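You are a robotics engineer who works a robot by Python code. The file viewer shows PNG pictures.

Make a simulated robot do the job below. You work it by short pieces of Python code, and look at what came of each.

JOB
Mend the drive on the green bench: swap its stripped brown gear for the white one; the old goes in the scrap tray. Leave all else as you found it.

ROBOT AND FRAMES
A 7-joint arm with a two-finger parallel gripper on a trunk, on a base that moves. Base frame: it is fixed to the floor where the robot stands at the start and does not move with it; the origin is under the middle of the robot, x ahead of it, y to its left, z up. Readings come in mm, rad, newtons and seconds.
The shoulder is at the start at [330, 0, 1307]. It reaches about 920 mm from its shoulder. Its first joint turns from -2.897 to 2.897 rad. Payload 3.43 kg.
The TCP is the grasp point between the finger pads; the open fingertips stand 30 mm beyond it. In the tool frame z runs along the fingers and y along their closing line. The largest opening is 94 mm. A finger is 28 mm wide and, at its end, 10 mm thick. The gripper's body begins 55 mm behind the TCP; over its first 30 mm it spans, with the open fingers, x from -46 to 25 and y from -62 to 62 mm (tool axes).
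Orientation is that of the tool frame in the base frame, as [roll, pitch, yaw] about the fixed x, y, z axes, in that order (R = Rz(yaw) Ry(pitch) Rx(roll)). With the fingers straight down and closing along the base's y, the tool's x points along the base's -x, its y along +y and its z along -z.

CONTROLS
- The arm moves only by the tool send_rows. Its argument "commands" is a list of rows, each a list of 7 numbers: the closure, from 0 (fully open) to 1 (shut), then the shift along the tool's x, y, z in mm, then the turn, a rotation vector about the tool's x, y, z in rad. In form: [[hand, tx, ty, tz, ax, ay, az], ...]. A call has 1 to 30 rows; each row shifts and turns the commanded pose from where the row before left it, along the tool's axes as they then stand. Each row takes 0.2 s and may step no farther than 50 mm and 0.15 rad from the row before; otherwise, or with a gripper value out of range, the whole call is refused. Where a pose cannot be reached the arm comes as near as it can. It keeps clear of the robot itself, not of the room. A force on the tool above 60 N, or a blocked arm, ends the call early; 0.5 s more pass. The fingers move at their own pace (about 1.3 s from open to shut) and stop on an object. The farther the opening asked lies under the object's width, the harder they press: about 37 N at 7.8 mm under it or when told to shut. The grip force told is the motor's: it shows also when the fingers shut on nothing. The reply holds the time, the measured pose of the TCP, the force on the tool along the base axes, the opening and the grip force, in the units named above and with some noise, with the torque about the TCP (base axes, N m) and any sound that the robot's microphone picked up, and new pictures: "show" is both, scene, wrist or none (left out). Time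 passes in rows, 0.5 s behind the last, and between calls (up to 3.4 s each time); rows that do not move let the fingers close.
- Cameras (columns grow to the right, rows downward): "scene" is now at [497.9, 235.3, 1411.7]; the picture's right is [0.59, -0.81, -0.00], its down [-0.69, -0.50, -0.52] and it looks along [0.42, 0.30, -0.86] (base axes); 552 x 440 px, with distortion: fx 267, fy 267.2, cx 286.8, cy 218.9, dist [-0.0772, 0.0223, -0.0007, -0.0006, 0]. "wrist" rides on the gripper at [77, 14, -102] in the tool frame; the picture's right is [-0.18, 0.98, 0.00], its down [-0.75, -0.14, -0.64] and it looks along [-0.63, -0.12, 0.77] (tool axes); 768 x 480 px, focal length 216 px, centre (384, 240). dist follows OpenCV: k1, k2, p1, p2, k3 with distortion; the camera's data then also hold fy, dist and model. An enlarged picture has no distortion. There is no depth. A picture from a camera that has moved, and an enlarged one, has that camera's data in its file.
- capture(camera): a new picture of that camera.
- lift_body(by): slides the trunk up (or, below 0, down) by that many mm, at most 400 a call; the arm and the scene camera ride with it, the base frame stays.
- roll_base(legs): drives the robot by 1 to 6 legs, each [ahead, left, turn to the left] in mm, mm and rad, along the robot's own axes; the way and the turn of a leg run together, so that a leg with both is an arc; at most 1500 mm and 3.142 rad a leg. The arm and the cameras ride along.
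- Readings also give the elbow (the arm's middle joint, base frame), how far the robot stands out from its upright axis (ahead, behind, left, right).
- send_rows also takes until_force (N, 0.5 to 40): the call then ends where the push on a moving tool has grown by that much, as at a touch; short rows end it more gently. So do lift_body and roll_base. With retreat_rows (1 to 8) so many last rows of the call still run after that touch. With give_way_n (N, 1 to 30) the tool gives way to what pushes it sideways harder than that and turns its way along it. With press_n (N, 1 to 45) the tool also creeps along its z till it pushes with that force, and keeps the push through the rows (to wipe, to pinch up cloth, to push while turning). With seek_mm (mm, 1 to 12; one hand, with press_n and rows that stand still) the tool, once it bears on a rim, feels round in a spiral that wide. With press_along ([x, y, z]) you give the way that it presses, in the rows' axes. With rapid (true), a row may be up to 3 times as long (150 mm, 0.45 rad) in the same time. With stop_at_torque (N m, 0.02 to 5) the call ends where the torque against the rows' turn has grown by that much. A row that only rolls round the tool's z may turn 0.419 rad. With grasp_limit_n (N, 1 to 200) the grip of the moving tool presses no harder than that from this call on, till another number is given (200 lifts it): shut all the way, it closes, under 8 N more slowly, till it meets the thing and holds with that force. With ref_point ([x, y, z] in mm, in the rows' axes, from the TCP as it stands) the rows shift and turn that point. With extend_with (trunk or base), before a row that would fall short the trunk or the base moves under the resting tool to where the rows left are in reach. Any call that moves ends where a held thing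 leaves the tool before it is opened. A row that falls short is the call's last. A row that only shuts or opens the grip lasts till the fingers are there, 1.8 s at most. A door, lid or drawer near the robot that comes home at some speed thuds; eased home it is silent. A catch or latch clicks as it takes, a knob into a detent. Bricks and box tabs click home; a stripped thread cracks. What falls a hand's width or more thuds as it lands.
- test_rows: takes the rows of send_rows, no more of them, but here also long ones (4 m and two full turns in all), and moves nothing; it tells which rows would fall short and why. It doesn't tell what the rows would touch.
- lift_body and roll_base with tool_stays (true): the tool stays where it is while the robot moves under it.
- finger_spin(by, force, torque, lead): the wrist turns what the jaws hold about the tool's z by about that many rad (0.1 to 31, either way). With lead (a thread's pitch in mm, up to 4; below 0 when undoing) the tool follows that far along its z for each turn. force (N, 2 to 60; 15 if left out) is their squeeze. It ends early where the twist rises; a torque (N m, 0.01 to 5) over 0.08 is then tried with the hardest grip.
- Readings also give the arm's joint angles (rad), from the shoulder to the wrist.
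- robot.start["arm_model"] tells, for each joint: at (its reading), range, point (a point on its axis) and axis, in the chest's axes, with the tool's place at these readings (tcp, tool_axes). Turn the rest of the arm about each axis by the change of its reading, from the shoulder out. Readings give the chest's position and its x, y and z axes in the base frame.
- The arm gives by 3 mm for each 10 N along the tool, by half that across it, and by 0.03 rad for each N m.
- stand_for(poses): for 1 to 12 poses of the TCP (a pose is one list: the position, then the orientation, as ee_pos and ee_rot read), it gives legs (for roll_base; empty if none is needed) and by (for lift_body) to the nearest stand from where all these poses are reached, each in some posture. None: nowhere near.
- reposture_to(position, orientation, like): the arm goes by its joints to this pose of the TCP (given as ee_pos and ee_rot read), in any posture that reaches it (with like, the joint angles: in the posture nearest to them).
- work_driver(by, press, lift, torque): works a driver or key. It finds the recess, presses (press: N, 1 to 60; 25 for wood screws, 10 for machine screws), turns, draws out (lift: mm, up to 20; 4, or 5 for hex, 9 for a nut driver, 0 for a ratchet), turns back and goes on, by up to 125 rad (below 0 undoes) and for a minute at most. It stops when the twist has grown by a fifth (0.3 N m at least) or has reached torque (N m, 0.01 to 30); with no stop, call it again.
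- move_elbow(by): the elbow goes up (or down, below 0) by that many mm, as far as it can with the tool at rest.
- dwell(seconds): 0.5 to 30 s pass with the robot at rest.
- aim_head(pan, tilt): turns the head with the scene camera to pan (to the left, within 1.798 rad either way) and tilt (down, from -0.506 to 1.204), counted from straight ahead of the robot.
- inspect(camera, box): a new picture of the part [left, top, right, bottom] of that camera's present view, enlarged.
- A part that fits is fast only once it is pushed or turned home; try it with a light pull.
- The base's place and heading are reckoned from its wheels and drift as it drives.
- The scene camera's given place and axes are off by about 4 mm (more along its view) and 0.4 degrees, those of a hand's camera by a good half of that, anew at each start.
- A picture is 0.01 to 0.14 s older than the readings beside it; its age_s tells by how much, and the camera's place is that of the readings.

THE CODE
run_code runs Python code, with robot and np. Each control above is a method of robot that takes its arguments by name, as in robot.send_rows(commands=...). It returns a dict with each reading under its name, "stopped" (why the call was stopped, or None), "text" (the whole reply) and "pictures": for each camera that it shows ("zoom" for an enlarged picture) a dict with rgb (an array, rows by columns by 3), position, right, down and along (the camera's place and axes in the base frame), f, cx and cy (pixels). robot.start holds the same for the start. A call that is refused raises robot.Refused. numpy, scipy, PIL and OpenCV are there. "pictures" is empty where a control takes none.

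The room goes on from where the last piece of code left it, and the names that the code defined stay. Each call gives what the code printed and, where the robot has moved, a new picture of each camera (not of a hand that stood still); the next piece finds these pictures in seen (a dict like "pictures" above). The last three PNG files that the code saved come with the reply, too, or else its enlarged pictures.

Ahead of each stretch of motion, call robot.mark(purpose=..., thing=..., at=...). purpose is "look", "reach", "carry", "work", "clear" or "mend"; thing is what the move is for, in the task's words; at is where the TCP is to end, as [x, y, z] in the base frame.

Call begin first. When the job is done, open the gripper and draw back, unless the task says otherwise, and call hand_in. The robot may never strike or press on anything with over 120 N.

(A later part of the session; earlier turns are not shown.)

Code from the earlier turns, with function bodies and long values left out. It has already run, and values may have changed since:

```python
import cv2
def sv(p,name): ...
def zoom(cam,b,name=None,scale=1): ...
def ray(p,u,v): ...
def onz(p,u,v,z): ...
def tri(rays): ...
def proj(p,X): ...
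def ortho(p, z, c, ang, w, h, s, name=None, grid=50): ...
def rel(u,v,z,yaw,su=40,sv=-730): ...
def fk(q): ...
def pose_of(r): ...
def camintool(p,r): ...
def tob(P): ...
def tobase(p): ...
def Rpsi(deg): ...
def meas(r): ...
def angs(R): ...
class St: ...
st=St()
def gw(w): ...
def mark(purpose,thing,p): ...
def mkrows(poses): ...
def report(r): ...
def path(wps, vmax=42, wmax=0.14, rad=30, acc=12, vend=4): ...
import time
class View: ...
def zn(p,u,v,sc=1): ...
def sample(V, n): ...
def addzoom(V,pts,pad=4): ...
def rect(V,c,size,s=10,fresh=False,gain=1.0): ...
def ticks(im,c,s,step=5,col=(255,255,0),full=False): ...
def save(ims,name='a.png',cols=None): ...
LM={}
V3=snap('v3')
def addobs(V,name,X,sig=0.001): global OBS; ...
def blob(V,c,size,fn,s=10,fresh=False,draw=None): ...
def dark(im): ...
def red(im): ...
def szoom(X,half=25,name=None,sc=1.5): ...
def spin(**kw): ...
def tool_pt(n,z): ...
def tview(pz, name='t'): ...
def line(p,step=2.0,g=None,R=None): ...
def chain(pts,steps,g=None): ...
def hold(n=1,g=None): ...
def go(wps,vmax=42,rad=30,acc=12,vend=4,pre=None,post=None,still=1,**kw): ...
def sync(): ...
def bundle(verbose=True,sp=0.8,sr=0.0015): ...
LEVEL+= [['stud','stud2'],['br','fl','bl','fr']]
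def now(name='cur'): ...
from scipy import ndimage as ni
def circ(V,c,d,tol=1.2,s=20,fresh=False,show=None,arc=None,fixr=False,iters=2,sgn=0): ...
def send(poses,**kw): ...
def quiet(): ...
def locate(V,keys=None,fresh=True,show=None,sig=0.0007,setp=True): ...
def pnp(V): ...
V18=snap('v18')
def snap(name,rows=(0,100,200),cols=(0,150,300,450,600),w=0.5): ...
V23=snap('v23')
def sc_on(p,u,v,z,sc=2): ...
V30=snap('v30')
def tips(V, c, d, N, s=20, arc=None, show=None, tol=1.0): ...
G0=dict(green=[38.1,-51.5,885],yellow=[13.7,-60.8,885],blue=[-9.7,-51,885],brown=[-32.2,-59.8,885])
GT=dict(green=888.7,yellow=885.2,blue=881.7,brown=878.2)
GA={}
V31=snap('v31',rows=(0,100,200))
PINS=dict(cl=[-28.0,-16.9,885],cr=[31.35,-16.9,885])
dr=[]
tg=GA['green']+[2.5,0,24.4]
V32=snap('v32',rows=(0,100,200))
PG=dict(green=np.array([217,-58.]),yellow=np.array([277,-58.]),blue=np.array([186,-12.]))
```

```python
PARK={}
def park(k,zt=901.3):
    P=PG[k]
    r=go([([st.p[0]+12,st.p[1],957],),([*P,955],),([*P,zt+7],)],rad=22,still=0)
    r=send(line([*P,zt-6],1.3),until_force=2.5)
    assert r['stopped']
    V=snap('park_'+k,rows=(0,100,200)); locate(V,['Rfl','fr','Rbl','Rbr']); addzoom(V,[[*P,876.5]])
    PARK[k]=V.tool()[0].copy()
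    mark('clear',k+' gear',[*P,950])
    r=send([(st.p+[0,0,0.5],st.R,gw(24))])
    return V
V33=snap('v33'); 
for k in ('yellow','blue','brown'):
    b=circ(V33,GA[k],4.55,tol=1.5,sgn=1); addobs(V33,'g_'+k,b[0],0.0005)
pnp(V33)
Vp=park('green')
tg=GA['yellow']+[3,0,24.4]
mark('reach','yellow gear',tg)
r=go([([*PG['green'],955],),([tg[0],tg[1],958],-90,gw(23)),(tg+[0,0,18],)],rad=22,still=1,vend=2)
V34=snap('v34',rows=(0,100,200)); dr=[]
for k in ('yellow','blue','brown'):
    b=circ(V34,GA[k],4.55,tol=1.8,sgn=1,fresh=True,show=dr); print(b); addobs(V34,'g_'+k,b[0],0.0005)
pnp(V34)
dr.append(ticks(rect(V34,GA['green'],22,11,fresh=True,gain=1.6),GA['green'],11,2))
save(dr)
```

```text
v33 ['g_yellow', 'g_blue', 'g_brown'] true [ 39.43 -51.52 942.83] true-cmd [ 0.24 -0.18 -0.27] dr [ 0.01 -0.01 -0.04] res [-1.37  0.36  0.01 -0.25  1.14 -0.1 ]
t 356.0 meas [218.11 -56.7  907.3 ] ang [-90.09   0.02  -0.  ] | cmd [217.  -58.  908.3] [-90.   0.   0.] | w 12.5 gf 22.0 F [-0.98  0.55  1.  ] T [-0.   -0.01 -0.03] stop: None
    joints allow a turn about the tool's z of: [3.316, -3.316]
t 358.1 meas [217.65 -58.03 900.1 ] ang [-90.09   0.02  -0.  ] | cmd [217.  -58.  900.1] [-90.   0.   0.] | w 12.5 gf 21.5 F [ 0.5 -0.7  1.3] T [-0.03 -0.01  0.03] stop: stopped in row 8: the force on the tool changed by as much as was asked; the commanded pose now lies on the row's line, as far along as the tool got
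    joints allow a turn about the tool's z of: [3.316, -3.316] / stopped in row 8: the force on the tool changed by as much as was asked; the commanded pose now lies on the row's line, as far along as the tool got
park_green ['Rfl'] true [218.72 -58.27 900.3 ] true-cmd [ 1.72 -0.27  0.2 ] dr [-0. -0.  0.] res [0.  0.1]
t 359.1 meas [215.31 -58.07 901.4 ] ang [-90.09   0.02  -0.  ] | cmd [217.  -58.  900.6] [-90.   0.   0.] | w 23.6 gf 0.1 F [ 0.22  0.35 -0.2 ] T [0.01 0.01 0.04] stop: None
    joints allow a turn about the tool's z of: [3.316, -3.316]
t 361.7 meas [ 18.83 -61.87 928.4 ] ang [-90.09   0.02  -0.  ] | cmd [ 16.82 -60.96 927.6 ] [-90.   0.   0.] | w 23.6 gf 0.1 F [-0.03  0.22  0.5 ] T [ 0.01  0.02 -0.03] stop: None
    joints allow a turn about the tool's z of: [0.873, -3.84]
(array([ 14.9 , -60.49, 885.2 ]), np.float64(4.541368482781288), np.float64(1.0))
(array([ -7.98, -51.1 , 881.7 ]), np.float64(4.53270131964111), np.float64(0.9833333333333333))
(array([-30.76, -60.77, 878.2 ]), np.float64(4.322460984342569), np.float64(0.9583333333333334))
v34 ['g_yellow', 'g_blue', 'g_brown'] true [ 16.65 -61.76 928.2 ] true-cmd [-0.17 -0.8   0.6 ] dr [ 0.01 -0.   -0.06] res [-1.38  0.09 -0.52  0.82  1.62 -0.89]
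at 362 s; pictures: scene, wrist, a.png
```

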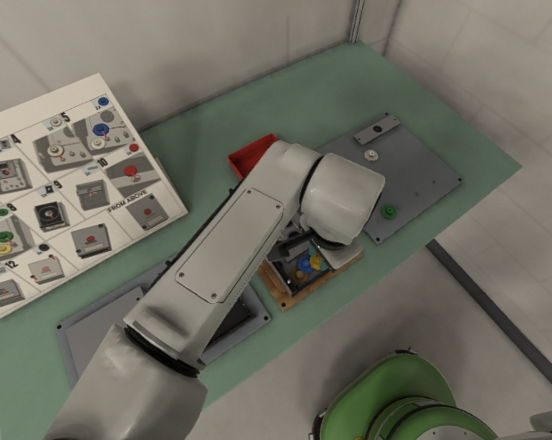

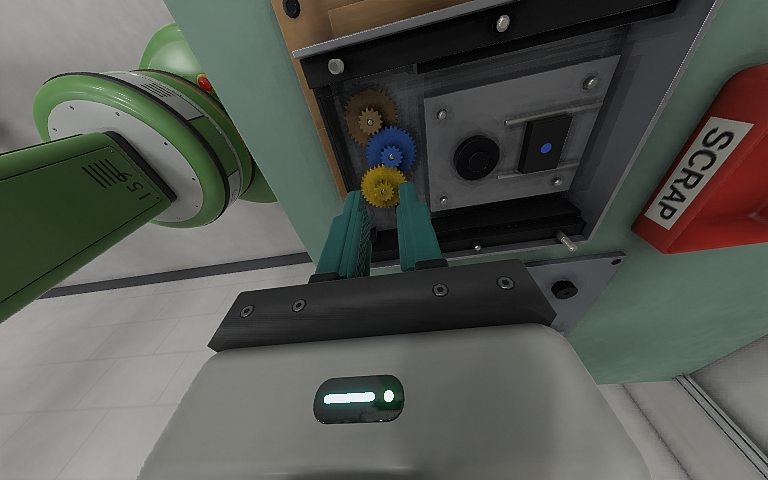

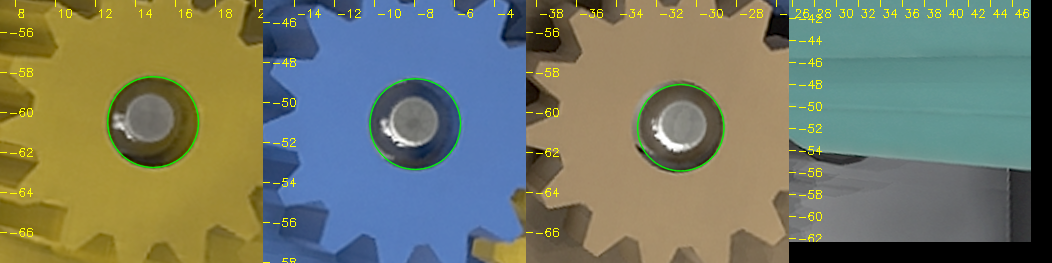

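```python
def gearloc(name,keys,show=None):
    V=snap(name,rows=(0,100,200))
    for k in keys:
        b=circ(V,GA[k],4.55,tol=1.8,sgn=1,fresh=True,show=show)
        if b is not None and b[2]>0.7 and abs(b[1]-4.5)<0.3: addobs(V,'g_'+k,b[0],0.0007)
        else: print('bad',k,b)
    locate(V,['fl','Rbl']); return V
GRIP={}
def take(k,V,others,dest):
    st.p=V.tool()[0].copy()
    tg=GA[k]+[2.7,0,24.4]
    r=send(chain([tg+[0,0,5],tg],[4,1.3]),until_force=3)
    if r['stopped']: r=send([(st.p+[0,0,0.8],st.R,st.g)])
    r=send(hold(1,1.0),grasp_limit_n=22)
    Vg=gearloc('grip_'+k,others); GRIP[k]=Vg.tool()[0].copy(); addzoom(Vg,[GA[k]])
    assert 11.5<r['width']<14.5
    mark('carry',k+' gear',dest)
    r=send(chain([st.p+[0,0,12],st.p+[0,0,30]],[2,5]),until_force=12)
    assert not r['stopped'] and 11.5<r['width']<14.5
    save(zoom('wrist',[310,140,460,240])['rgb'],'z1.png')
take('yellow',V34,['blue','brown'],[*PG['yellow'],901])
Vp=park('yellow')
tg=GA['blue']+[2.7,0,24.4]
mark('reach','blue gear',tg)
r=go([([*PG['yellow'],955],),([tg[0],tg[1],958],-90,gw(23)),(tg+[0,0,18],)],rad=22,still=1,vend=2)
dr=[];V35=gearloc('v35',['blue','brown'],dr)
c=[5,-56,884]; dr=[ticks(rect(V35,c,(110,60),9,fresh=True,gain=1.7),c,9,5)]; save(dr)
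```

```text
t 363.5 meas [ 17.75 -61.92 910.7 ] ang [-90.09   0.02  -0.  ] | cmd [ 16.52 -60.96 909.6 ] [-90.   0.   0.] | w 23.6 gf 0.1 F [-1.18 -0.65  0.9 ] T [-0.01 -0.02 -0.03] stop: None
    joints allow a turn about the tool's z of: [1.047, -4.014]
t 364.8 meas [ 17.66 -61.57 910.4 ] ang [-90.09  -0.09   0.  ] | cmd [ 16.52 -60.96 909.6 ] [-90.   0.   0.] | w 12.6 gf 21.7 F [-0.16 -0.47  0.9 ] T [ 0.01 -0.03  0.01] stop: None
    mean force: [-0.16, 0.27, 0.27] / joints allow a turn about the tool's z of: [1.047, -4.014]
grip_yellow ['g_blue', 'g_brown', 'Rbl'] true [ 16.46 -60.78 910.59] true-cmd [-0.06  0.18  0.99] dr [ 0.05 -0.04 -0.16] res [-0.68 -0.13  0.94 -0.66 -0.51  1.36]
t 367.3 meas [ 18.88 -59.24 942.  ] ang [-90.09  -0.09   0.  ] | cmd [ 16.52 -60.96 939.6 ] [-90.   0.   0.] | w 12.6 gf 21.9 F [0.41 0.28 0.3 ] T [ 0.    0.01 -0.03] stop: None
    joints allow a turn about the tool's z of: [0.873, -3.84]
t 369.9 meas [276.62 -56.28 908.3 ] ang [-90.09   0.02  -0.  ] | cmd [277.  -58.  908.3] [-90.   0.   0.] | w 12.6 gf 21.3 F [-0.1  -0.92 -0.6 ] T [0.   0.01 0.02] stop: None
    joints allow a turn about the tool's z of: [3.316, -3.316]
t 372.1 meas [277.46 -57.52 901.8 ] ang [-90.09  -0.09   0.  ] | cmd [277.  -58.  901.8] [-90.   0.   0.] | w 12.6 gf 21.6 F [-0.01 -0.63  1.  ] T [-0.04 -0.04 -0.03] stop: stopped in row 9: the force on the tool changed by as much as was asked; the commanded pose now lies on the row's line, as far along as the tool got
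    joints allow a turn about the tool's z of: [3.316, -3.316] / stopped in row 9: the force on the tool changed by as much as was asked; the commanded pose now lies on the row's line, as far along as the tool got
no marks
t 373.0 meas [277.34 -56.95 902.3 ] ang [-90.09  -0.09   0.  ] | cmd [277.  -58.  902.3] [-90.   0.   0.] | w 23.5 gf 0.0 F [ 0.03 -0.22 -0.1 ] T [-0.01  0.03 -0.03] stop: None
    joints allow a turn about the tool's z of: [3.316, -3.316]
t 376.1 meas [ -5.96 -50.61 924.3 ] ang [-90.09  -0.09   0.  ] | cmd [ -6.32 -51.46 924.1 ] [-90.   0.   0.] | w 23.5 gf 0.0 F [-0.47  0.16  0.2 ] T [-0.02  0.03  0.03] stop: None
    joints allow a turn about the tool's z of: [0.873, -4.014]
skip Rbl (array([151.87, 168.29, 866.12]), np.float64(9.574660144969915), np.float64(0.6166666666666667))
v35 ['g_blue', 'g_brown', 'fl'] true [ -6.15 -50.89 921.76] true-cmd [ 0.17  0.58 -2.34] dr [-0.02 -0.    0.09] res [ 0.75  0.41  0.71 -2.43 -1.19  1.61]
at 376 s; pictures: scene, wrist, z1.png, a.png
```

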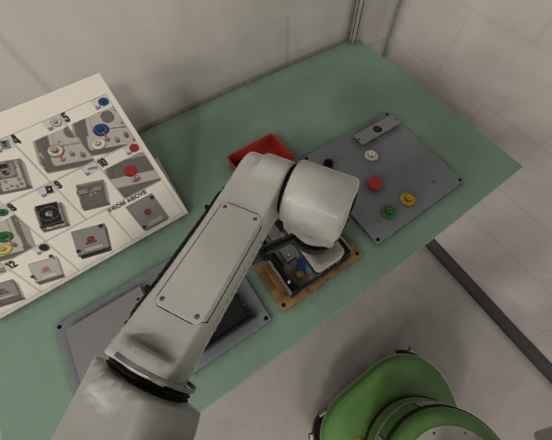

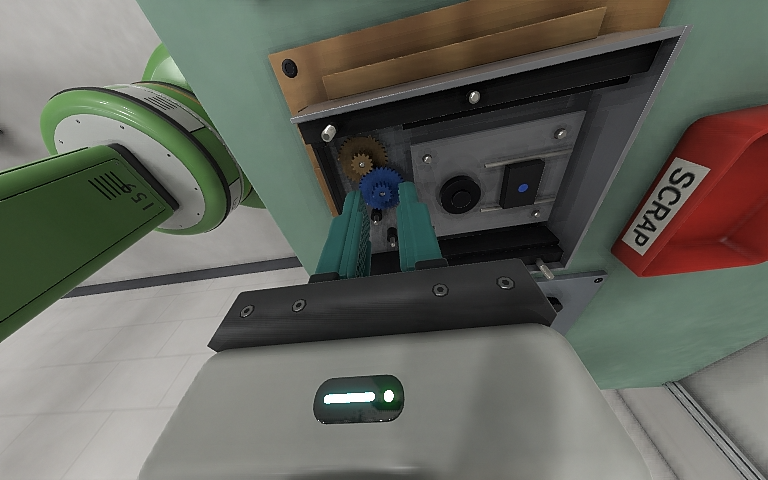

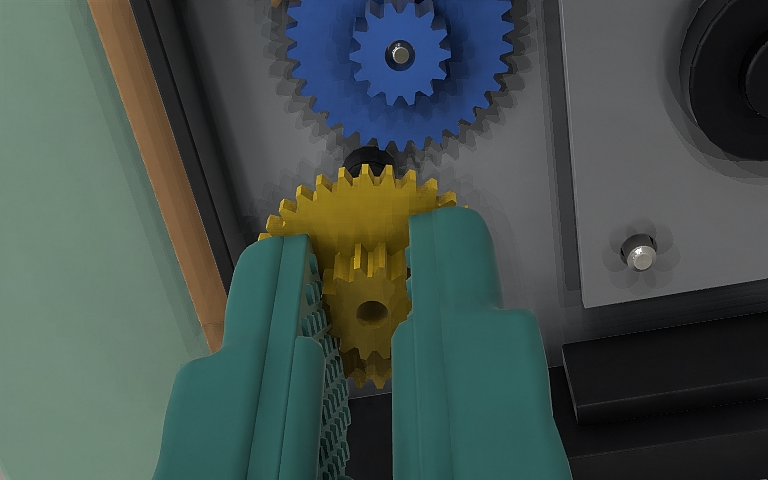

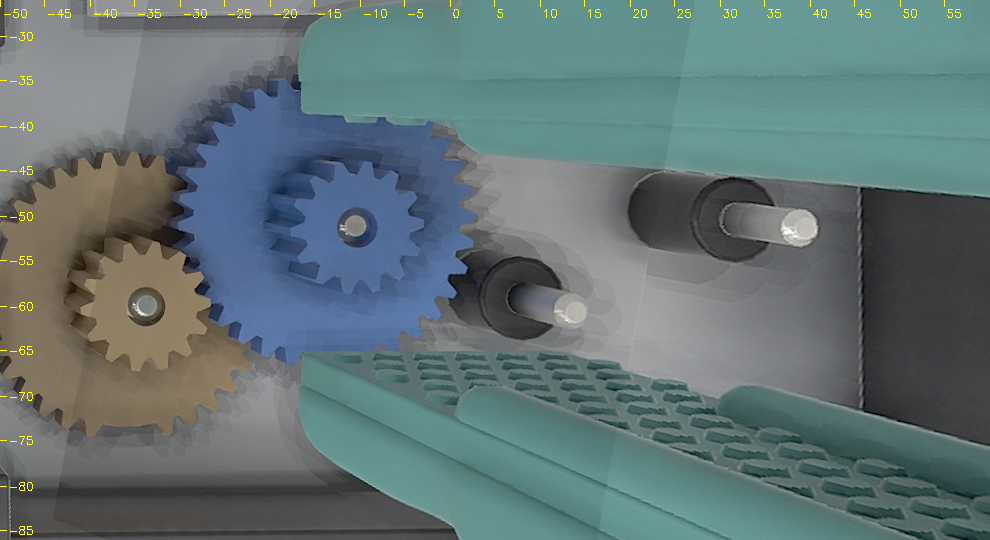

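```python
seed=dict(cl=((-28.05,-16.9,885),(-27.75,-17.0,885)),cr=((31.35,-16.9,885),(31.15,-17.0,885)),cl2=((-28.05,64.7,884),(-27.6,64.0,884)),cr2=((31.5,64.75,884),(31.5,64.0,884)))
V31b=View('tmp',V31.p,V31.R,0)
for k,(a,b) in seed.items():
    X,e=tri([V30.ray(V30.n(np.array(a))[0]),V31b.ray(V31b.n(np.array(b))[0])]); LM[k]=X; print(k,X,e)
zc=np.mean([LM[k][2] for k in seed]); print(zc)
for k,(a,b) in seed.items(): LM[k]=V30.onz(V30.n(np.array(a))[0],zc)
CP=list(seed)
def pinobs(V,keys,fresh=False,show=None,d=2.85,tol=0.5):
    for k in keys:
        q=V.px(LM[k])[0]
        if not(6<q[0]<762 and 8<q[1]<300): continue
        if fresh: addzoom(V,[LM[k]])
        # the flat top is a plain light disc: search a small grid, keep the best edge fit
        best=None
        for du in (-0.6,0,0.6):
            for dv in (-0.6,0,0.6):
                b=circ(V,LM[k]+[du,dv,0],d,tol=tol,s=24,fixr=True,iters=2)
                if b is not None and (best is None or b[2]>best[2]): best=b
        if best is not None and best[2]>0.62:
            if show is not None: circ(V,best[0],d,tol=0.2,s=24,fixr=True,show=show)
            addobs(V,k,best[0],0.0008)
        else: print('no',V.name,k,best)
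dr=[]
for V in (V30,V31,V33,V34,V35): pinobs(V,CP,fresh=V is V35,show=dr)
save(dr,cols=8)
LEVEL.append(CP)
```

```text
cl [-28.01 -17.16 886.64] [0.15294096649884353, 0.15294096649884995]
cr [ 32.05 -16.73 883.28] [0.015379037523678715, 0.01537903752370213]
cl2 [-27.6   66.71 880.52] [0.277995084840283, 0.2779950848402976]
cr2 [ 32.84  66.32 881.13] [0.21882339471587378, 0.21882339471590023]
882.8905935412179
no v35 cr (array([ 32.29, -17.93, 882.89]), np.float64(2.8487691221628952), np.float64(0.525))
at 376 s; pictures: a.png
```

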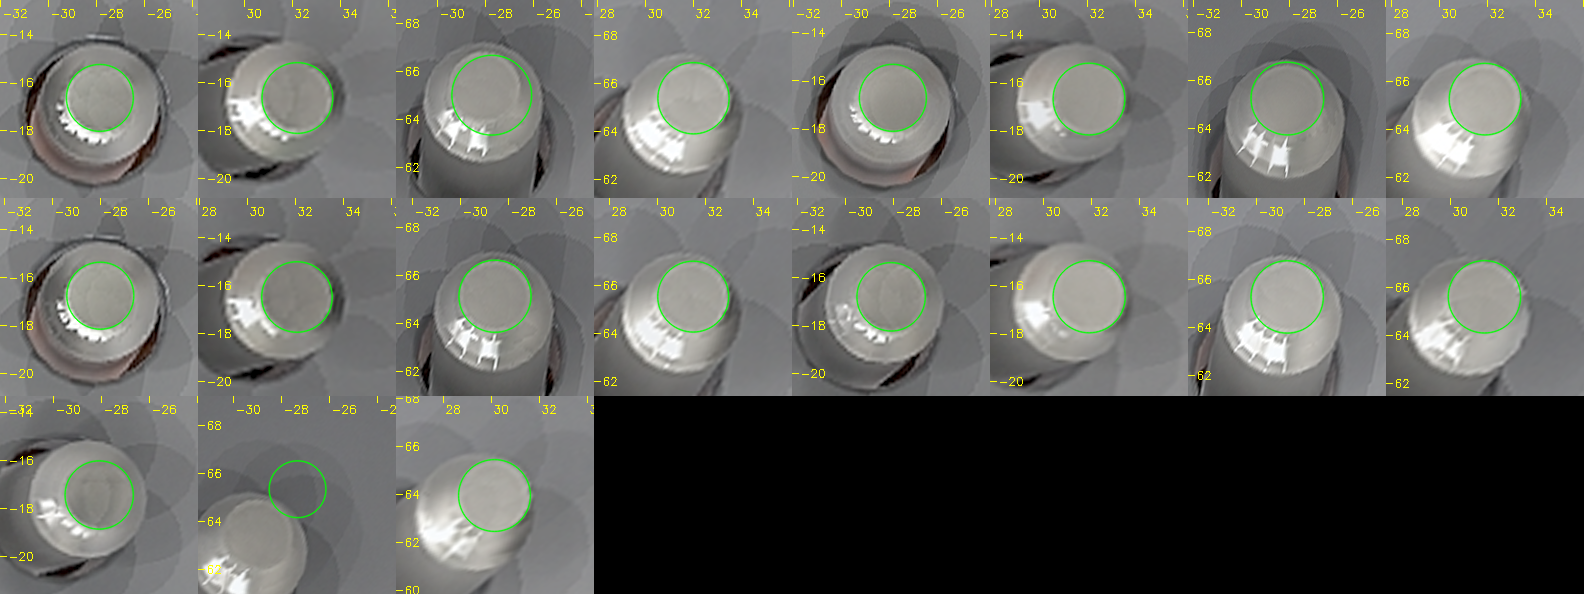

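```python
b=circ(V35,[-28.9,63.5,LM['cl2'][2]],2.85,tol=0.4,s=24,fixr=True); print(b); addobs(V35,'cl2',b[0],0.0008)
b=circ(V35,[30.9,-17.4,LM['cr'][2]],2.85,tol=0.7,s=24,fixr=True); print(b); 
if b[2]>0.6: addobs(V35,'cr',b[0],0.0008)
b=circ(V30,[-27.85,65.35,LM['cl2'][2]],2.85,tol=0.2,s=24,fixr=True); print(b); addobs(V30,'cl2',[-27.85,65.35,LM['cl2'][2]],0.001)
dr=[]
for k,c in dict(p_yellow=[13.5,-60.6,884],p_green=[39.1,-51.3,884]).items():
    b=circ(V35,c,2.3,tol=0.4,s=30,fixr=True,show=dr); print(k,b); addobs(V35,k,b[0],0.0008)
for k in GA:
    for V in (V30,V31):
        c=GA[k]+[-0.3,0.1,0]; b=circ(V,c,2.3,tol=0.4,s=30,fixr=True,show=dr); print(V.name,k,b); addobs(V,'p_'+k,b[0],0.0008)
    LM['p_'+k]=GA[k]+[0,0,-0.7]
save(dr,cols=5)
t0=time.time(); bundle(sp=0.6); print(time.time()-t0)
```

```text
(array([-28.95,  63.51, 882.89]), np.float64(3.0302438569442094), np.float64(0.7333333333333333))
(array([ 30.87, -16.13, 882.89]), np.float64(2.8487158608299694), np.float64(0.6))
(array([-28.07,  65.34, 882.89]), np.float64(2.946040390898319), np.float64(1.0))
p_yellow (array([ 13.99, -60.73, 884.  ]), np.float64(2.4235891398919995), np.float64(0.875))
p_green (array([ 39.57, -51.42, 884.  ]), np.float64(2.552264277955596), np.float64(0.7666666666666667))
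v30 green (array([ 36.42, -51.19, 888.7 ]), np.float64(2.511373401331897), np.float64(0.875))
v31 green (array([ 36.29, -51.17, 888.7 ]), np.float64(2.4786863200529865), np.float64(0.9))
v30 yellow (array([ 13.76, -60.73, 885.2 ]), np.float64(2.469075163434057), np.float64(0.8))
v31 yellow (array([ 13.64, -60.71, 885.2 ]), np.float64(2.483603357428847), np.float64(0.8916666666666667))
v30 blue (array([ -9. , -51.3, 881.7]), np.float64(2.494231224177633), np.float64(0.9166666666666666))
v31 blue (array([ -9.09, -51.29, 881.7 ]), np.float64(2.4952239403855643), np.float64(0.9083333333333333))
v30 brown (array([-31.75, -60.89, 878.2 ]), np.float64(2.50707360842807), np.float64(0.975))
v31 brown (array([-31.78, -60.85, 878.2 ]), np.float64(2.501595580319326), np.float64(1.0))
cam t [  76.98   15.06 -102.26] +- [0.42 0.24 0.9 ] rot deg [ 0.24 -0.14 -0.18] k 1.0003 fx 13.35 dl 0.97 rms 0.48 fing [-0.63 -0.3  -0.75  0.57  0.24 -0.41 -0.42 -0.02  0.21  0.22]
  grip_yellow [0.23 0.49 0.62] [ 0.06 -0.04 -0.07]
  park_green [ 0.58 -0.19  0.11] [-0.   -0.    0.01]
  v1 [-0.3   0.93 -0.15] [-0.03  0.05 -0.08]
  v10 [-0.88 -0.63 -0.09] [-0.   -0.03  0.06]
  v11 [-0.01  0.04  1.57] [-0.09  0.13  0.01]
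  v12 [-0.3   0.68 -0.08] [ 0.03 -0.   -0.02]
  v16 [-0.15 -0.46 -0.7 ] [-0.04  0.03 -0.04]
  v17 [-0.04  1.01  0.43] [ 0.05 -0.03  0.03]
  v18 [-0.03  0.75  0.44] [ 0.05 -0.02  0.03]
  v19 [ 0.4   0.69 -0.62] [ 0.03 -0.02 -0.  ]
  v2 [-0.35  0.27  0.38] [-0.08 -0.   -0.  ]
  v20 [-0.59  0.43 -0.67] [ 0.    0.02 -0.02]
  v21 [0.4  0.14 0.2 ] [ 0.01 -0.02  0.02]
  v22 [ 0.07 -1.06  0.15] [-0.05  0.02  0.03]
  v24 [ 0.05 -0.47  0.8 ] [ 0.04 -0.03  0.02]
  v25 [-0.08 -0.02 -0.05] [-0.01  0.    0.05]
  v26 [-0.28 -0.48 -0.3 ] [-0.04  0.02  0.05]
  v27 [-0.92  0.52 -0.65] [-0.03  0.06  0.07]
  v28 [-0.29  0.08 -0.42] [-0.02  0.02  0.02]
  v3 [ 0.17 -1.02  0.41] [-0.02 -0.07 -0.01]
  v30 [ 0.42 -0.17 -0.19] [-0.01 -0.02  0.1 ]
  v31 [-0.02 -0.02  0.88] [-0.02 -0.    0.11]
  v32 [ 1.59 -0.23 -0.17] [-0.01 -0.    0.06]
  v33 [ 0.17 -0.4  -0.31] [ 0.02  0.01 -0.15]
  v34 [-0.34 -0.41  0.11] [-0.01 -0.   -0.17]
  v35 [ 0.24  0.22 -0.55] [ 0.02 -0.02 -0.15]
  v4 [ 0.03  0.42 -0.52] [ 0.03  0.02 -0.07]
  v5 [ 0.33 -1.16 -0.05] [ 0.17 -0.04  0.07]
  v6 [-0.5  -0.55  0.34] [-0.01 -0.02  0.02]
  v7 [ 0.56  0.69 -0.09] [ 0.07 -0.03 -0.03]
  v8 [ 0.17 -0.27 -0.18] [-0.02 -0.01 -0.  ]
  Lbr [-130.53  111.25  867.61] +- [0.39 0.37 0.93]
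  Lfr [-129.82  -92.78  867.62] +- [0.34 0.34 0.95]
  Rbl [150.62 167.41 867.65] +- [0.47 0.45 0.95]
  Rbr [424.08 167.75 867.6 ] +- [1.05 0.77 0.95]
  Rfl [151.51 -92.14 867.61] +- [0.38 0.42 0.94]
  bl [-89.44  99.51 865.45] +- [0.37 0.4  0.95]
  blkA [310.75 120.57 875.21] +- [0.94 0.67 1.19]
  blkA2 [311.07 150.13 875.24] +- [0.96 0.76 1.19]
  blkB [390.4  121.08 875.2 ] +- [1.28 0.76 1.19]
  blkB2 [391.13 150.52 875.24] +- [1.31 0.85 1.19]
  br [ 94.62  99.72 865.42] +- [0.26 0.27 0.95]
  cl [-27.28 -17.01 884.71] +- [0.34 0.25 1.35]
  cl2 [-27.63  64.35 884.61] +- [0.34 0.67 1.35]
  cr [ 32.29 -16.76 884.63] +- [0.66 0.26 1.35]
  cr2 [ 31.9   64.65 884.62] +- [0.64 0.7  1.35]
  fl [-88.64 -90.66 865.38] +- [0.29 0.29 0.95]
  g_blue [ -8.6  -51.31 884.1 ] +- [0.44 0.23 1.33]
  g_brown [-31.2  -60.73 880.73] +- [0.35 0.28 1.37]
  g_green [ 36.38 -51.06 891.34] +- [0.85 0.26 1.62]
  g_yellow [ 13.91 -60.62 887.69] +- [0.59 0.27 1.4 ]
  lidbl [-73.44  87.15 907.85] +- [0.6  0.42 1.11]
  lidbr [ 78.51  87.35 907.85] +- [0.28 0.37 1.1 ]
  nut [ 66.66  65.81 921.48] +- [0.26 0.25 0.97]
  p_blue [ -8.46 -51.24 883.18] +- [0.66 0.35 2.84]
  p_brown [-31.02 -60.75 879.98] +- [0.39 0.74 4.41]
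  p_green [ 36.42 -50.95 890.62] +- [0.77 0.25 1.42]
  p_yellow [ 14.01 -60.48 887.08] +- [0.61 0.28 1.41]
  puck [  2.69   4.51 909.25] +- [0.29 0.29 1.04]
  stud [ 66.63  65.96 918.86] +- [0.24 0.24 0.92]
  stud2 [-61.06 -66.81 918.98] +- [0.33 0.29 0.94]
  white [288.44  83.6  877.71] +- [0.85 0.51 1.2 ]
2.8660008907318115
at 376 s; pictures: a.png
```

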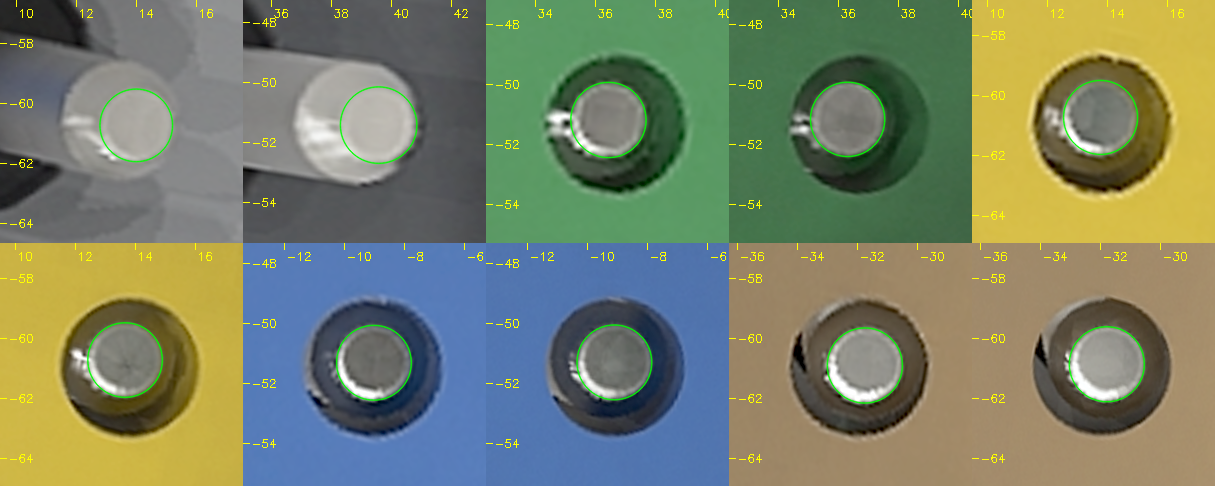

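```python
for k in GA: GA[k]=LM['g_'+k].copy()
def gearloc(name,keys,show=None,pins=('cl','cr','cl2','cr2'),screws=('fl','Rbl')):
    V=snap(name,rows=(0,100,200))
    for k in keys:
        b=circ(V,GA[k],4.48,tol=1.8,sgn=1,fresh=True,show=show)
        if b is not None and b[2]>0.7 and abs(b[1]-4.48)<0.3: addobs(V,'g_'+k,b[0],0.0007)
        else: print('bad',k,b)
    locate(V,list(screws))
    if pins: pinobs(V,pins,fresh=True,show=show,d=2.92); pnp(V)
    return V
def take(k,V,others,dest,du=2.7):
    st.p=V.tool()[0].copy()
    tg=GA[k]+[du,0,23.0]
    r=send(chain([tg+[0,0,5],tg],[4,1.3]),until_force=3)
    if r['stopped']: r=send([(st.p+[0,0,0.8],st.R,st.g)])
    r=send(hold(1,1.0),grasp_limit_n=22)
    Vg=gearloc('grip_'+k,others); GRIP[k]=Vg.tool()[0].copy(); addzoom(Vg,[GA[k]])
    assert 11.5<r['width']<14.5
    mark('carry',k+' gear',dest)
    r=send(chain([st.p+[0,0,12],st.p+[0,0,30]],[2,5]),until_force=12)
    assert not r['stopped'] and 11.5<r['width']<14.5
    save(zoom('wrist',[310,140,460,240])['rgb'],'z1.png')
take('blue',V35,['brown'],[*PG['blue'],901])
Vp=park('blue')
tg=GA['brown']+[1,0,23]
mark('reach','brown gear',tg)
r=go([([*PG['blue'],955],),([tg[0],tg[1],958],-90,gw(22)),(tg+[0,0,24],)],rad=22,still=1,vend=2)
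dr=[];V36=gearloc('v36',['brown'],dr); save(dr,'b.png')
c=[-10,-60,878]; dr=[ticks(rect(V36,c,(130,70),8,fresh=True,gain=1.7),c,8,5)]; save(dr)
```

```text
t 378.1 meas [ -5.64 -50.29 907.  ] ang [-90.09  -0.09   0.  ] | cmd [ -5.9  -51.31 907.1 ] [-90.   0.   0.] | w 23.5 gf 0.1 F [ 0.75 -0.58  0.5 ] T [ 0.03 -0.    0.  ] stop: None
    joints allow a turn about the tool's z of: [1.047, -4.014]
t 379.2 meas [ -5.83 -50.23 906.9 ] ang [-90.15  -0.15  -0.06] | cmd [ -5.9  -51.31 907.1 ] [-90.   0.   0.] | w 12.2 gf 21.5 F [ 0.56 -0.83  1.4 ] T [-0.03 -0.03  0.01] stop: None
    mean force: [-0.53, 0.11, 0.81] / joints allow a turn about the tool's z of: [1.047, -4.014]
grip_blue ['g_brown', 'fl', 'Rbl'] true [ -5.53 -50.81 906.89] true-cmd [ 0.37  0.49 -0.21] dr [0.   0.01 0.02] res [-1.5   1.3   1.08 -0.73  0.38 -0.71]
grip_blue ['g_brown', 'fl', 'Rbl', 'cl', 'cr', 'cl2', 'cr2'] true [ -5.48 -50.99 906.73] true-cmd [ 0.41  0.31 -0.36] dr [ 0.05 -0.02 -0.01] res [-0.32  1.29  0.9  -1.47  2.29 -2.07  0.22 -2.63 -0.7   1.61 -0.62  1.89 -1.56  1.4 ]
t 381.7 meas [ -5.17 -51.41 937.  ] ang [-90.15  -0.15   0.06] | cmd [ -5.9  -51.31 937.1 ] [-90.   0.   0.] | w 12.2 gf 21.9 F [ 0.03 -0.22 -0.2 ] T [ 0.02  0.02 -0.02] stop: None
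    joints allow a turn about the tool's z of: [0.873, -4.014]
t 384.0 meas [185.78 -11.66 908.1 ] ang [-90.15  -0.15   0.06] | cmd [186.  -12.  908.3] [-90.   0.   0.] | w 12.2 gf 21.2 F [-1.07  0.58 -0.4 ] T [-0.   -0.04 -0.01] stop: None
    joints allow a turn about the tool's z of: [3.142, -3.491]
t 386.0 meas [187.14 -12.34 900.2 ] ang [-90.15  -0.15  -0.06] | cmd [186.  -12.  900.2] [-90.   0.   0.] | w 12.2 gf 20.8 F [-0.39 -0.82  1.1 ] T [ 0.01 -0.03 -0.01] stop: stopped in row 7: the force on the tool changed by as much as was asked; the commanded pose now lies on the row's line, as far along as the tool got
    joints allow a turn about the tool's z of: [3.142, -3.665] / stopped in row 7: the force on the tool changed by as much as was asked; the commanded pose now lies on the row's line, as far along as the tool got
park_blue ['Rfl', 'fr', 'Rbl'] true [186.05 -12.25 900.78] true-cmd [ 0.05 -0.25  0.58] dr [ 0.02 -0.09  0.01] res [-4.32  1.89  3.21 -0.9   0.1  -0.55]
t 387.0 meas [186.66 -12.81 901.6 ] ang [-90.15  -0.15   0.06] | cmd [186.  -12.  900.7] [-90.   0.   0.] | w 23.4 gf 0.0 F [ 0.45  0.38 -0.5 ] T [ 0.02 -0.01 -0.02] stop: None
    joints allow a turn about the tool's z of: [3.142, -3.491]
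t 389.7 meas [-29.89 -60.58 929.7 ] ang [-90.09  -0.03   0.06] | cmd [-30.2  -60.73 927.73] [-90.   0.   0.] | w 22.0 gf 0.0 F [0.35 0.09 0.1 ] T [-0.01 -0.01 -0.01] stop: None
    joints allow a turn about the tool's z of: [0.698, -4.014]
v36 ['g_brown', 'fl', 'Rbl'] true [-29.39 -60.47 929.41] true-cmd [0.81 0.27 1.67] dr [ 0.01 -0.   -0.03] res [-1.02  1.12  0.89 -0.79  0.05 -0.16]
v36 ['g_brown', 'fl', 'Rbl', 'cl', 'cr', 'cl2', 'cr2'] true [-29.2  -60.75 929.02] true-cmd [ 1.   -0.01  1.29] dr [ 0.09 -0.01 -0.06] res [ 0.4   0.78  0.7  -2.48  2.59 -1.41  0.37  0.34 -1.16 -0.38 -1.04  2.17 -1.69  1.17]
at 390 s; pictures: scene, wrist, z1.png, b.png, a.png
```

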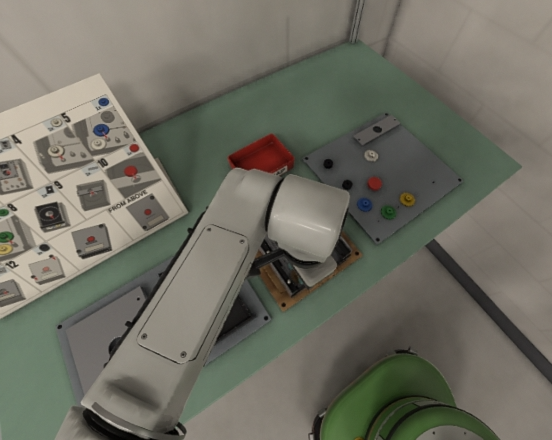

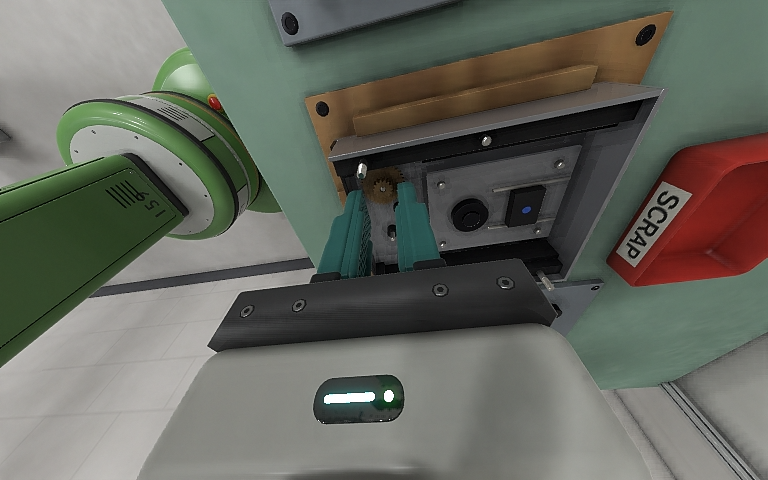

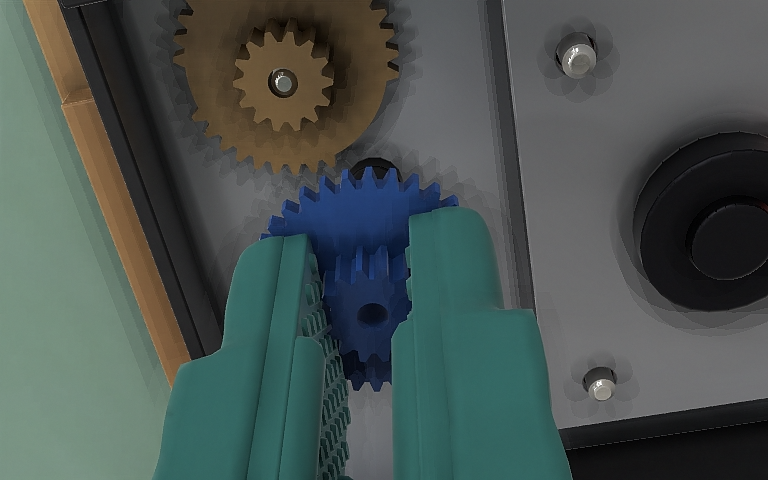

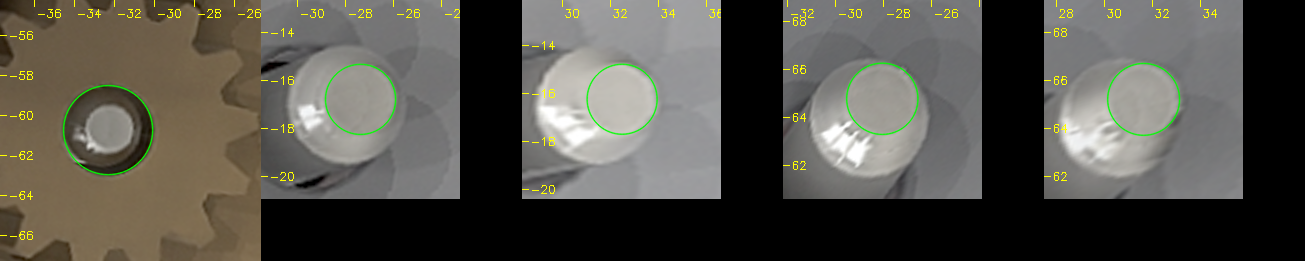

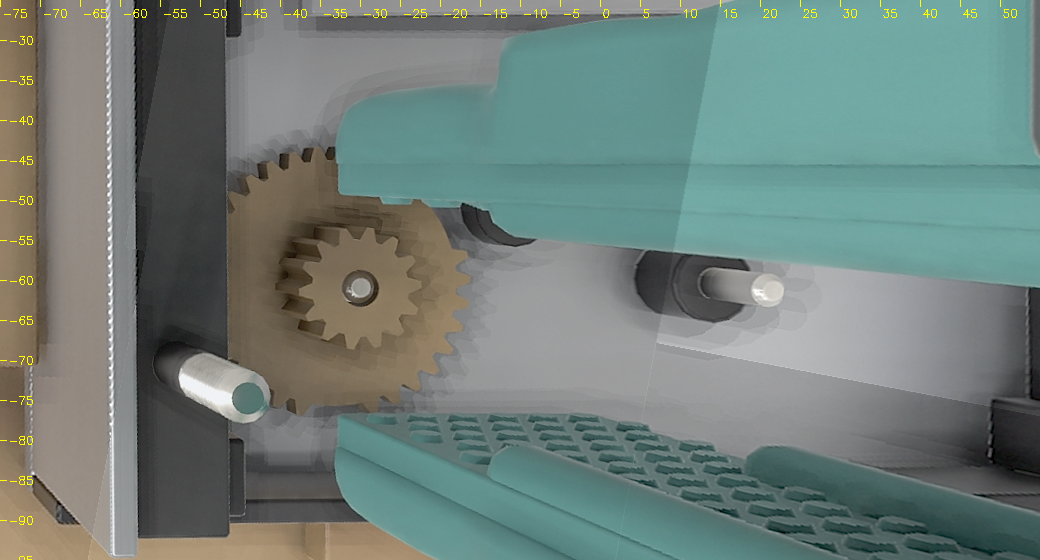

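```python
c=[60,205,900]
save([ticks(rect(V,c,(200,170),3,gain=1.3),c,3,20) for V in (V3,V30,V18)],'b.png')
take('brown',V36,[],[60,205,897],du=1.0)
```

```text
t 391.9 meas [-30.84 -60.25 905.  ] ang [-90.09  -0.03   0.06] | cmd [-30.2  -60.73 903.73] [-90.   0.   0.] | w 22.0 gf 0.0 F [-0.   -0.32  0.1 ] T [-0.01  0.01 -0.01] stop: None
    joints allow a turn about the tool's z of: [0.873, -4.189]
t 393.2 meas [-30.96 -60.   904.6 ] ang [-90.09  -0.03   0.  ] | cmd [-30.2  -60.73 903.73] [-90.   0.   0.] | w 12.9 gf 21.0 F [ 0.09 -0.35  0.6 ] T [ 0.01 -0.01  0.01] stop: None
    mean force: [-0.14, -0.24, 0.35] / joints allow a turn about the tool's z of: [0.873, -4.189]
grip_brown ['fl', 'Rbl'] true [-31.6  -60.79 903.9 ] true-cmd [-1.4  -0.06  0.16] dr [ 0.   -0.   -0.03] res [ 0.01 -0.15 -0.13  0.15]
no grip_brown cr (array([ 32.27, -16.45, 884.63]), np.float64(2.9189458717285026), np.float64(0.5416666666666666))
grip_brown ['fl', 'Rbl', 'cl', 'cl2', 'cr2'] true [-31.36 -61.08 903.74] true-cmd [-1.16 -0.35  0.  ] dr [ 0.09  0.01 -0.07] res [ 0.55 -2.82  2.73 -2.18  0.41  1.1  -1.32  2.41 -1.89  1.52]
t 395.6 meas [-30.53 -60.89 933.4 ] ang [-90.03   0.09   0.06] | cmd [-30.2  -60.73 933.73] [-90.   0.   0.] | w 12.9 gf 21.8 F [ 0.12 -0.25 -0.4 ] T [0.01 0.02 0.  ] stop: None
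    joints allow a turn about the tool's z of: [0.698, -4.014]
at 396 s; pictures: scene, wrist, b.png, z1.png
```

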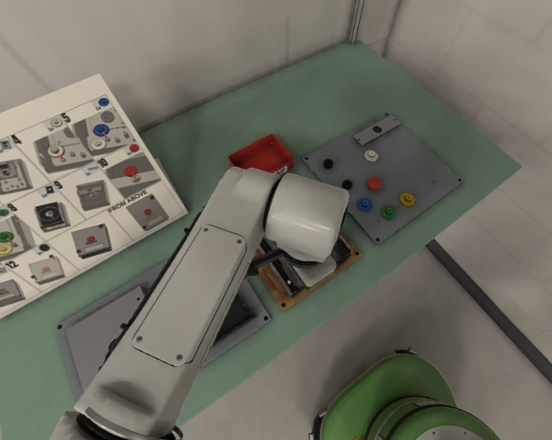

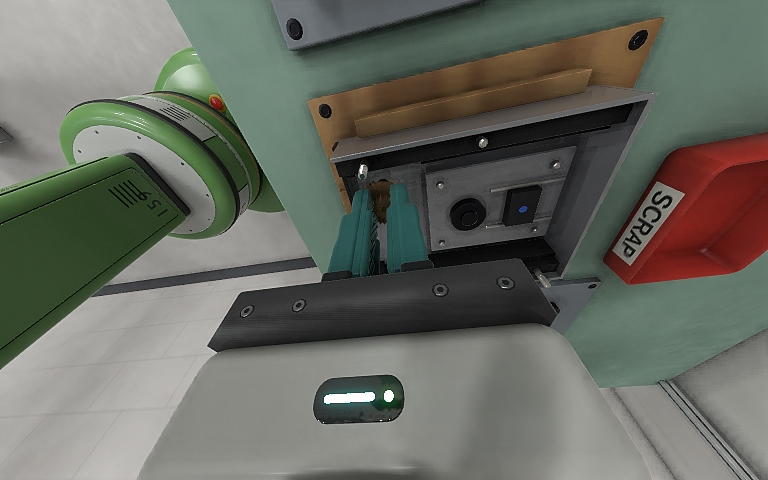

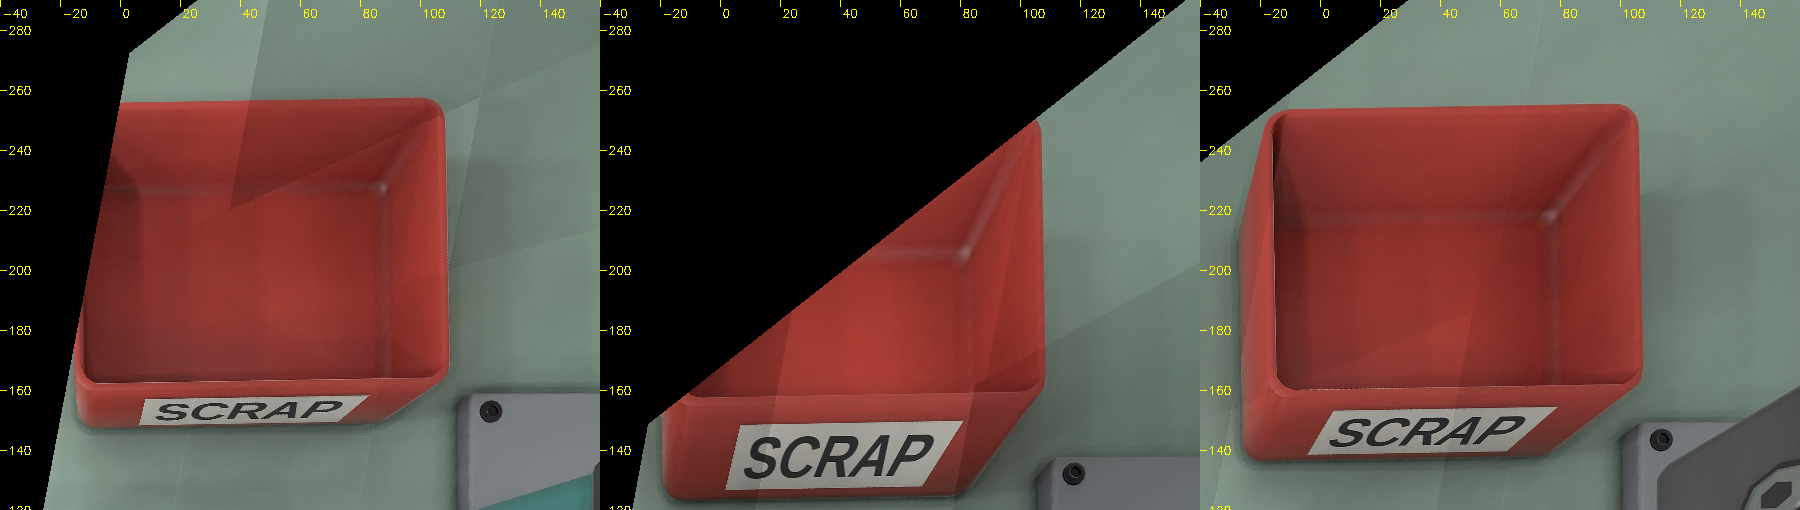

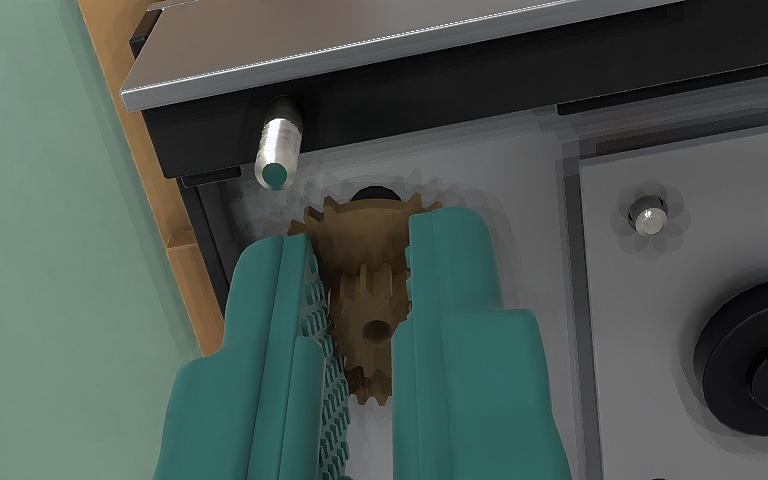

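```python
PS=np.array([50,208.0])
r=go([([st.p[0]+3,st.p[1]+12,962],),([*PS,958],),([*PS,904],)],rad=22,still=0)
r=send(line([*PS,886],1.5),until_force=2.5)
assert r['stopped']
mark('clear','brown gear',[*PS,950])
r=send([(st.p+[0,0,0.5],st.R,gw(24))])
save(zoom('wrist',[270,110,500,260])['rgb'],'z1.png')
W=LM['white']; tg=W+[0,0,23]
mark('reach','white gear',tg)
r=go([([*PS,955],),([W[0],W[1],955],-97.4,gw(24)),(tg+[0,0,20],)],rad=22,still=1,vend=2)
V37=snap('v37',rows=(0,100,200)); locate(V37,['Rbl','Rbr','Rfl'])
dr=[]; b=circ(V37,W,4.48,tol=1.8,sgn=1,fresh=True,show=dr); print(b)
print(tips(V37,b[0],15.2,14,show=dr,tol=0.3)); save(dr)
```

```text
t 398.3 meas [ 50.17 208.62 902.1 ] ang [-90.26   0.15  -0.  ] | cmd [ 50. 208. 904.] [-90.   0.   0.] | w 12.9 gf 21.4 F [ 0.16  0.16 -0.3 ] T [0.02 0.   0.  ] stop: None
    joints allow a turn about the tool's z of: [2.094, -4.538]
t 400.0 meas [ 49.54 208.94 898.5 ] ang [-90.26   0.09  -0.  ] | cmd [ 50.  208.  898.5] [-90.   0.   0.] | w 12.9 gf 21.4 F [0.1  0.28 1.2 ] T [-0.02  0.03  0.  ] stop: stopped in row 6: the force on the tool changed by as much as was asked; the commanded pose now lies on the row's line, as far along as the tool got
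    joints allow a turn about the tool's z of: [2.094, -4.538] / stopped in row 6: the force on the tool changed by as much as was asked; the commanded pose now lies on the row's line, as far along as the tool got
t 400.8 meas [ 49.63 208.91 897.9 ] ang [-90.26   0.09  -0.  ] | cmd [ 50. 208. 899.] [-90.   0.   0.] | w 23.6 gf 0.1 F [0.35 0.72 0.9 ] T [0.   0.   0.01] stop: None
    joints allow a turn about the tool's z of: [2.094, -4.538]
t 403.5 meas [288.34  83.8  919.3 ] ang [-97.25  -0.24   0.2 ] | cmd [288.44  83.6  920.71] [-97.4   0.    0. ] | w 23.6 gf 0.0 F [-0.09  0.03  0.6 ] T [-0.02 -0.03 -0.02] stop: None
    joints allow a turn about the tool's z of: [2.618, -3.84]
no marks
(array([288.68,  85.06, 877.71]), np.float64(4.555154070332426), np.float64(1.0))
(array([288.66,  85.07, 877.71]), np.float64(15.243604432199103), np.float64(1.5780293564258896), np.float64(8.689982086109227), np.float64(3.8302329329245954))
at 403 s; pictures: scene, wrist, z1.png, a.png
```

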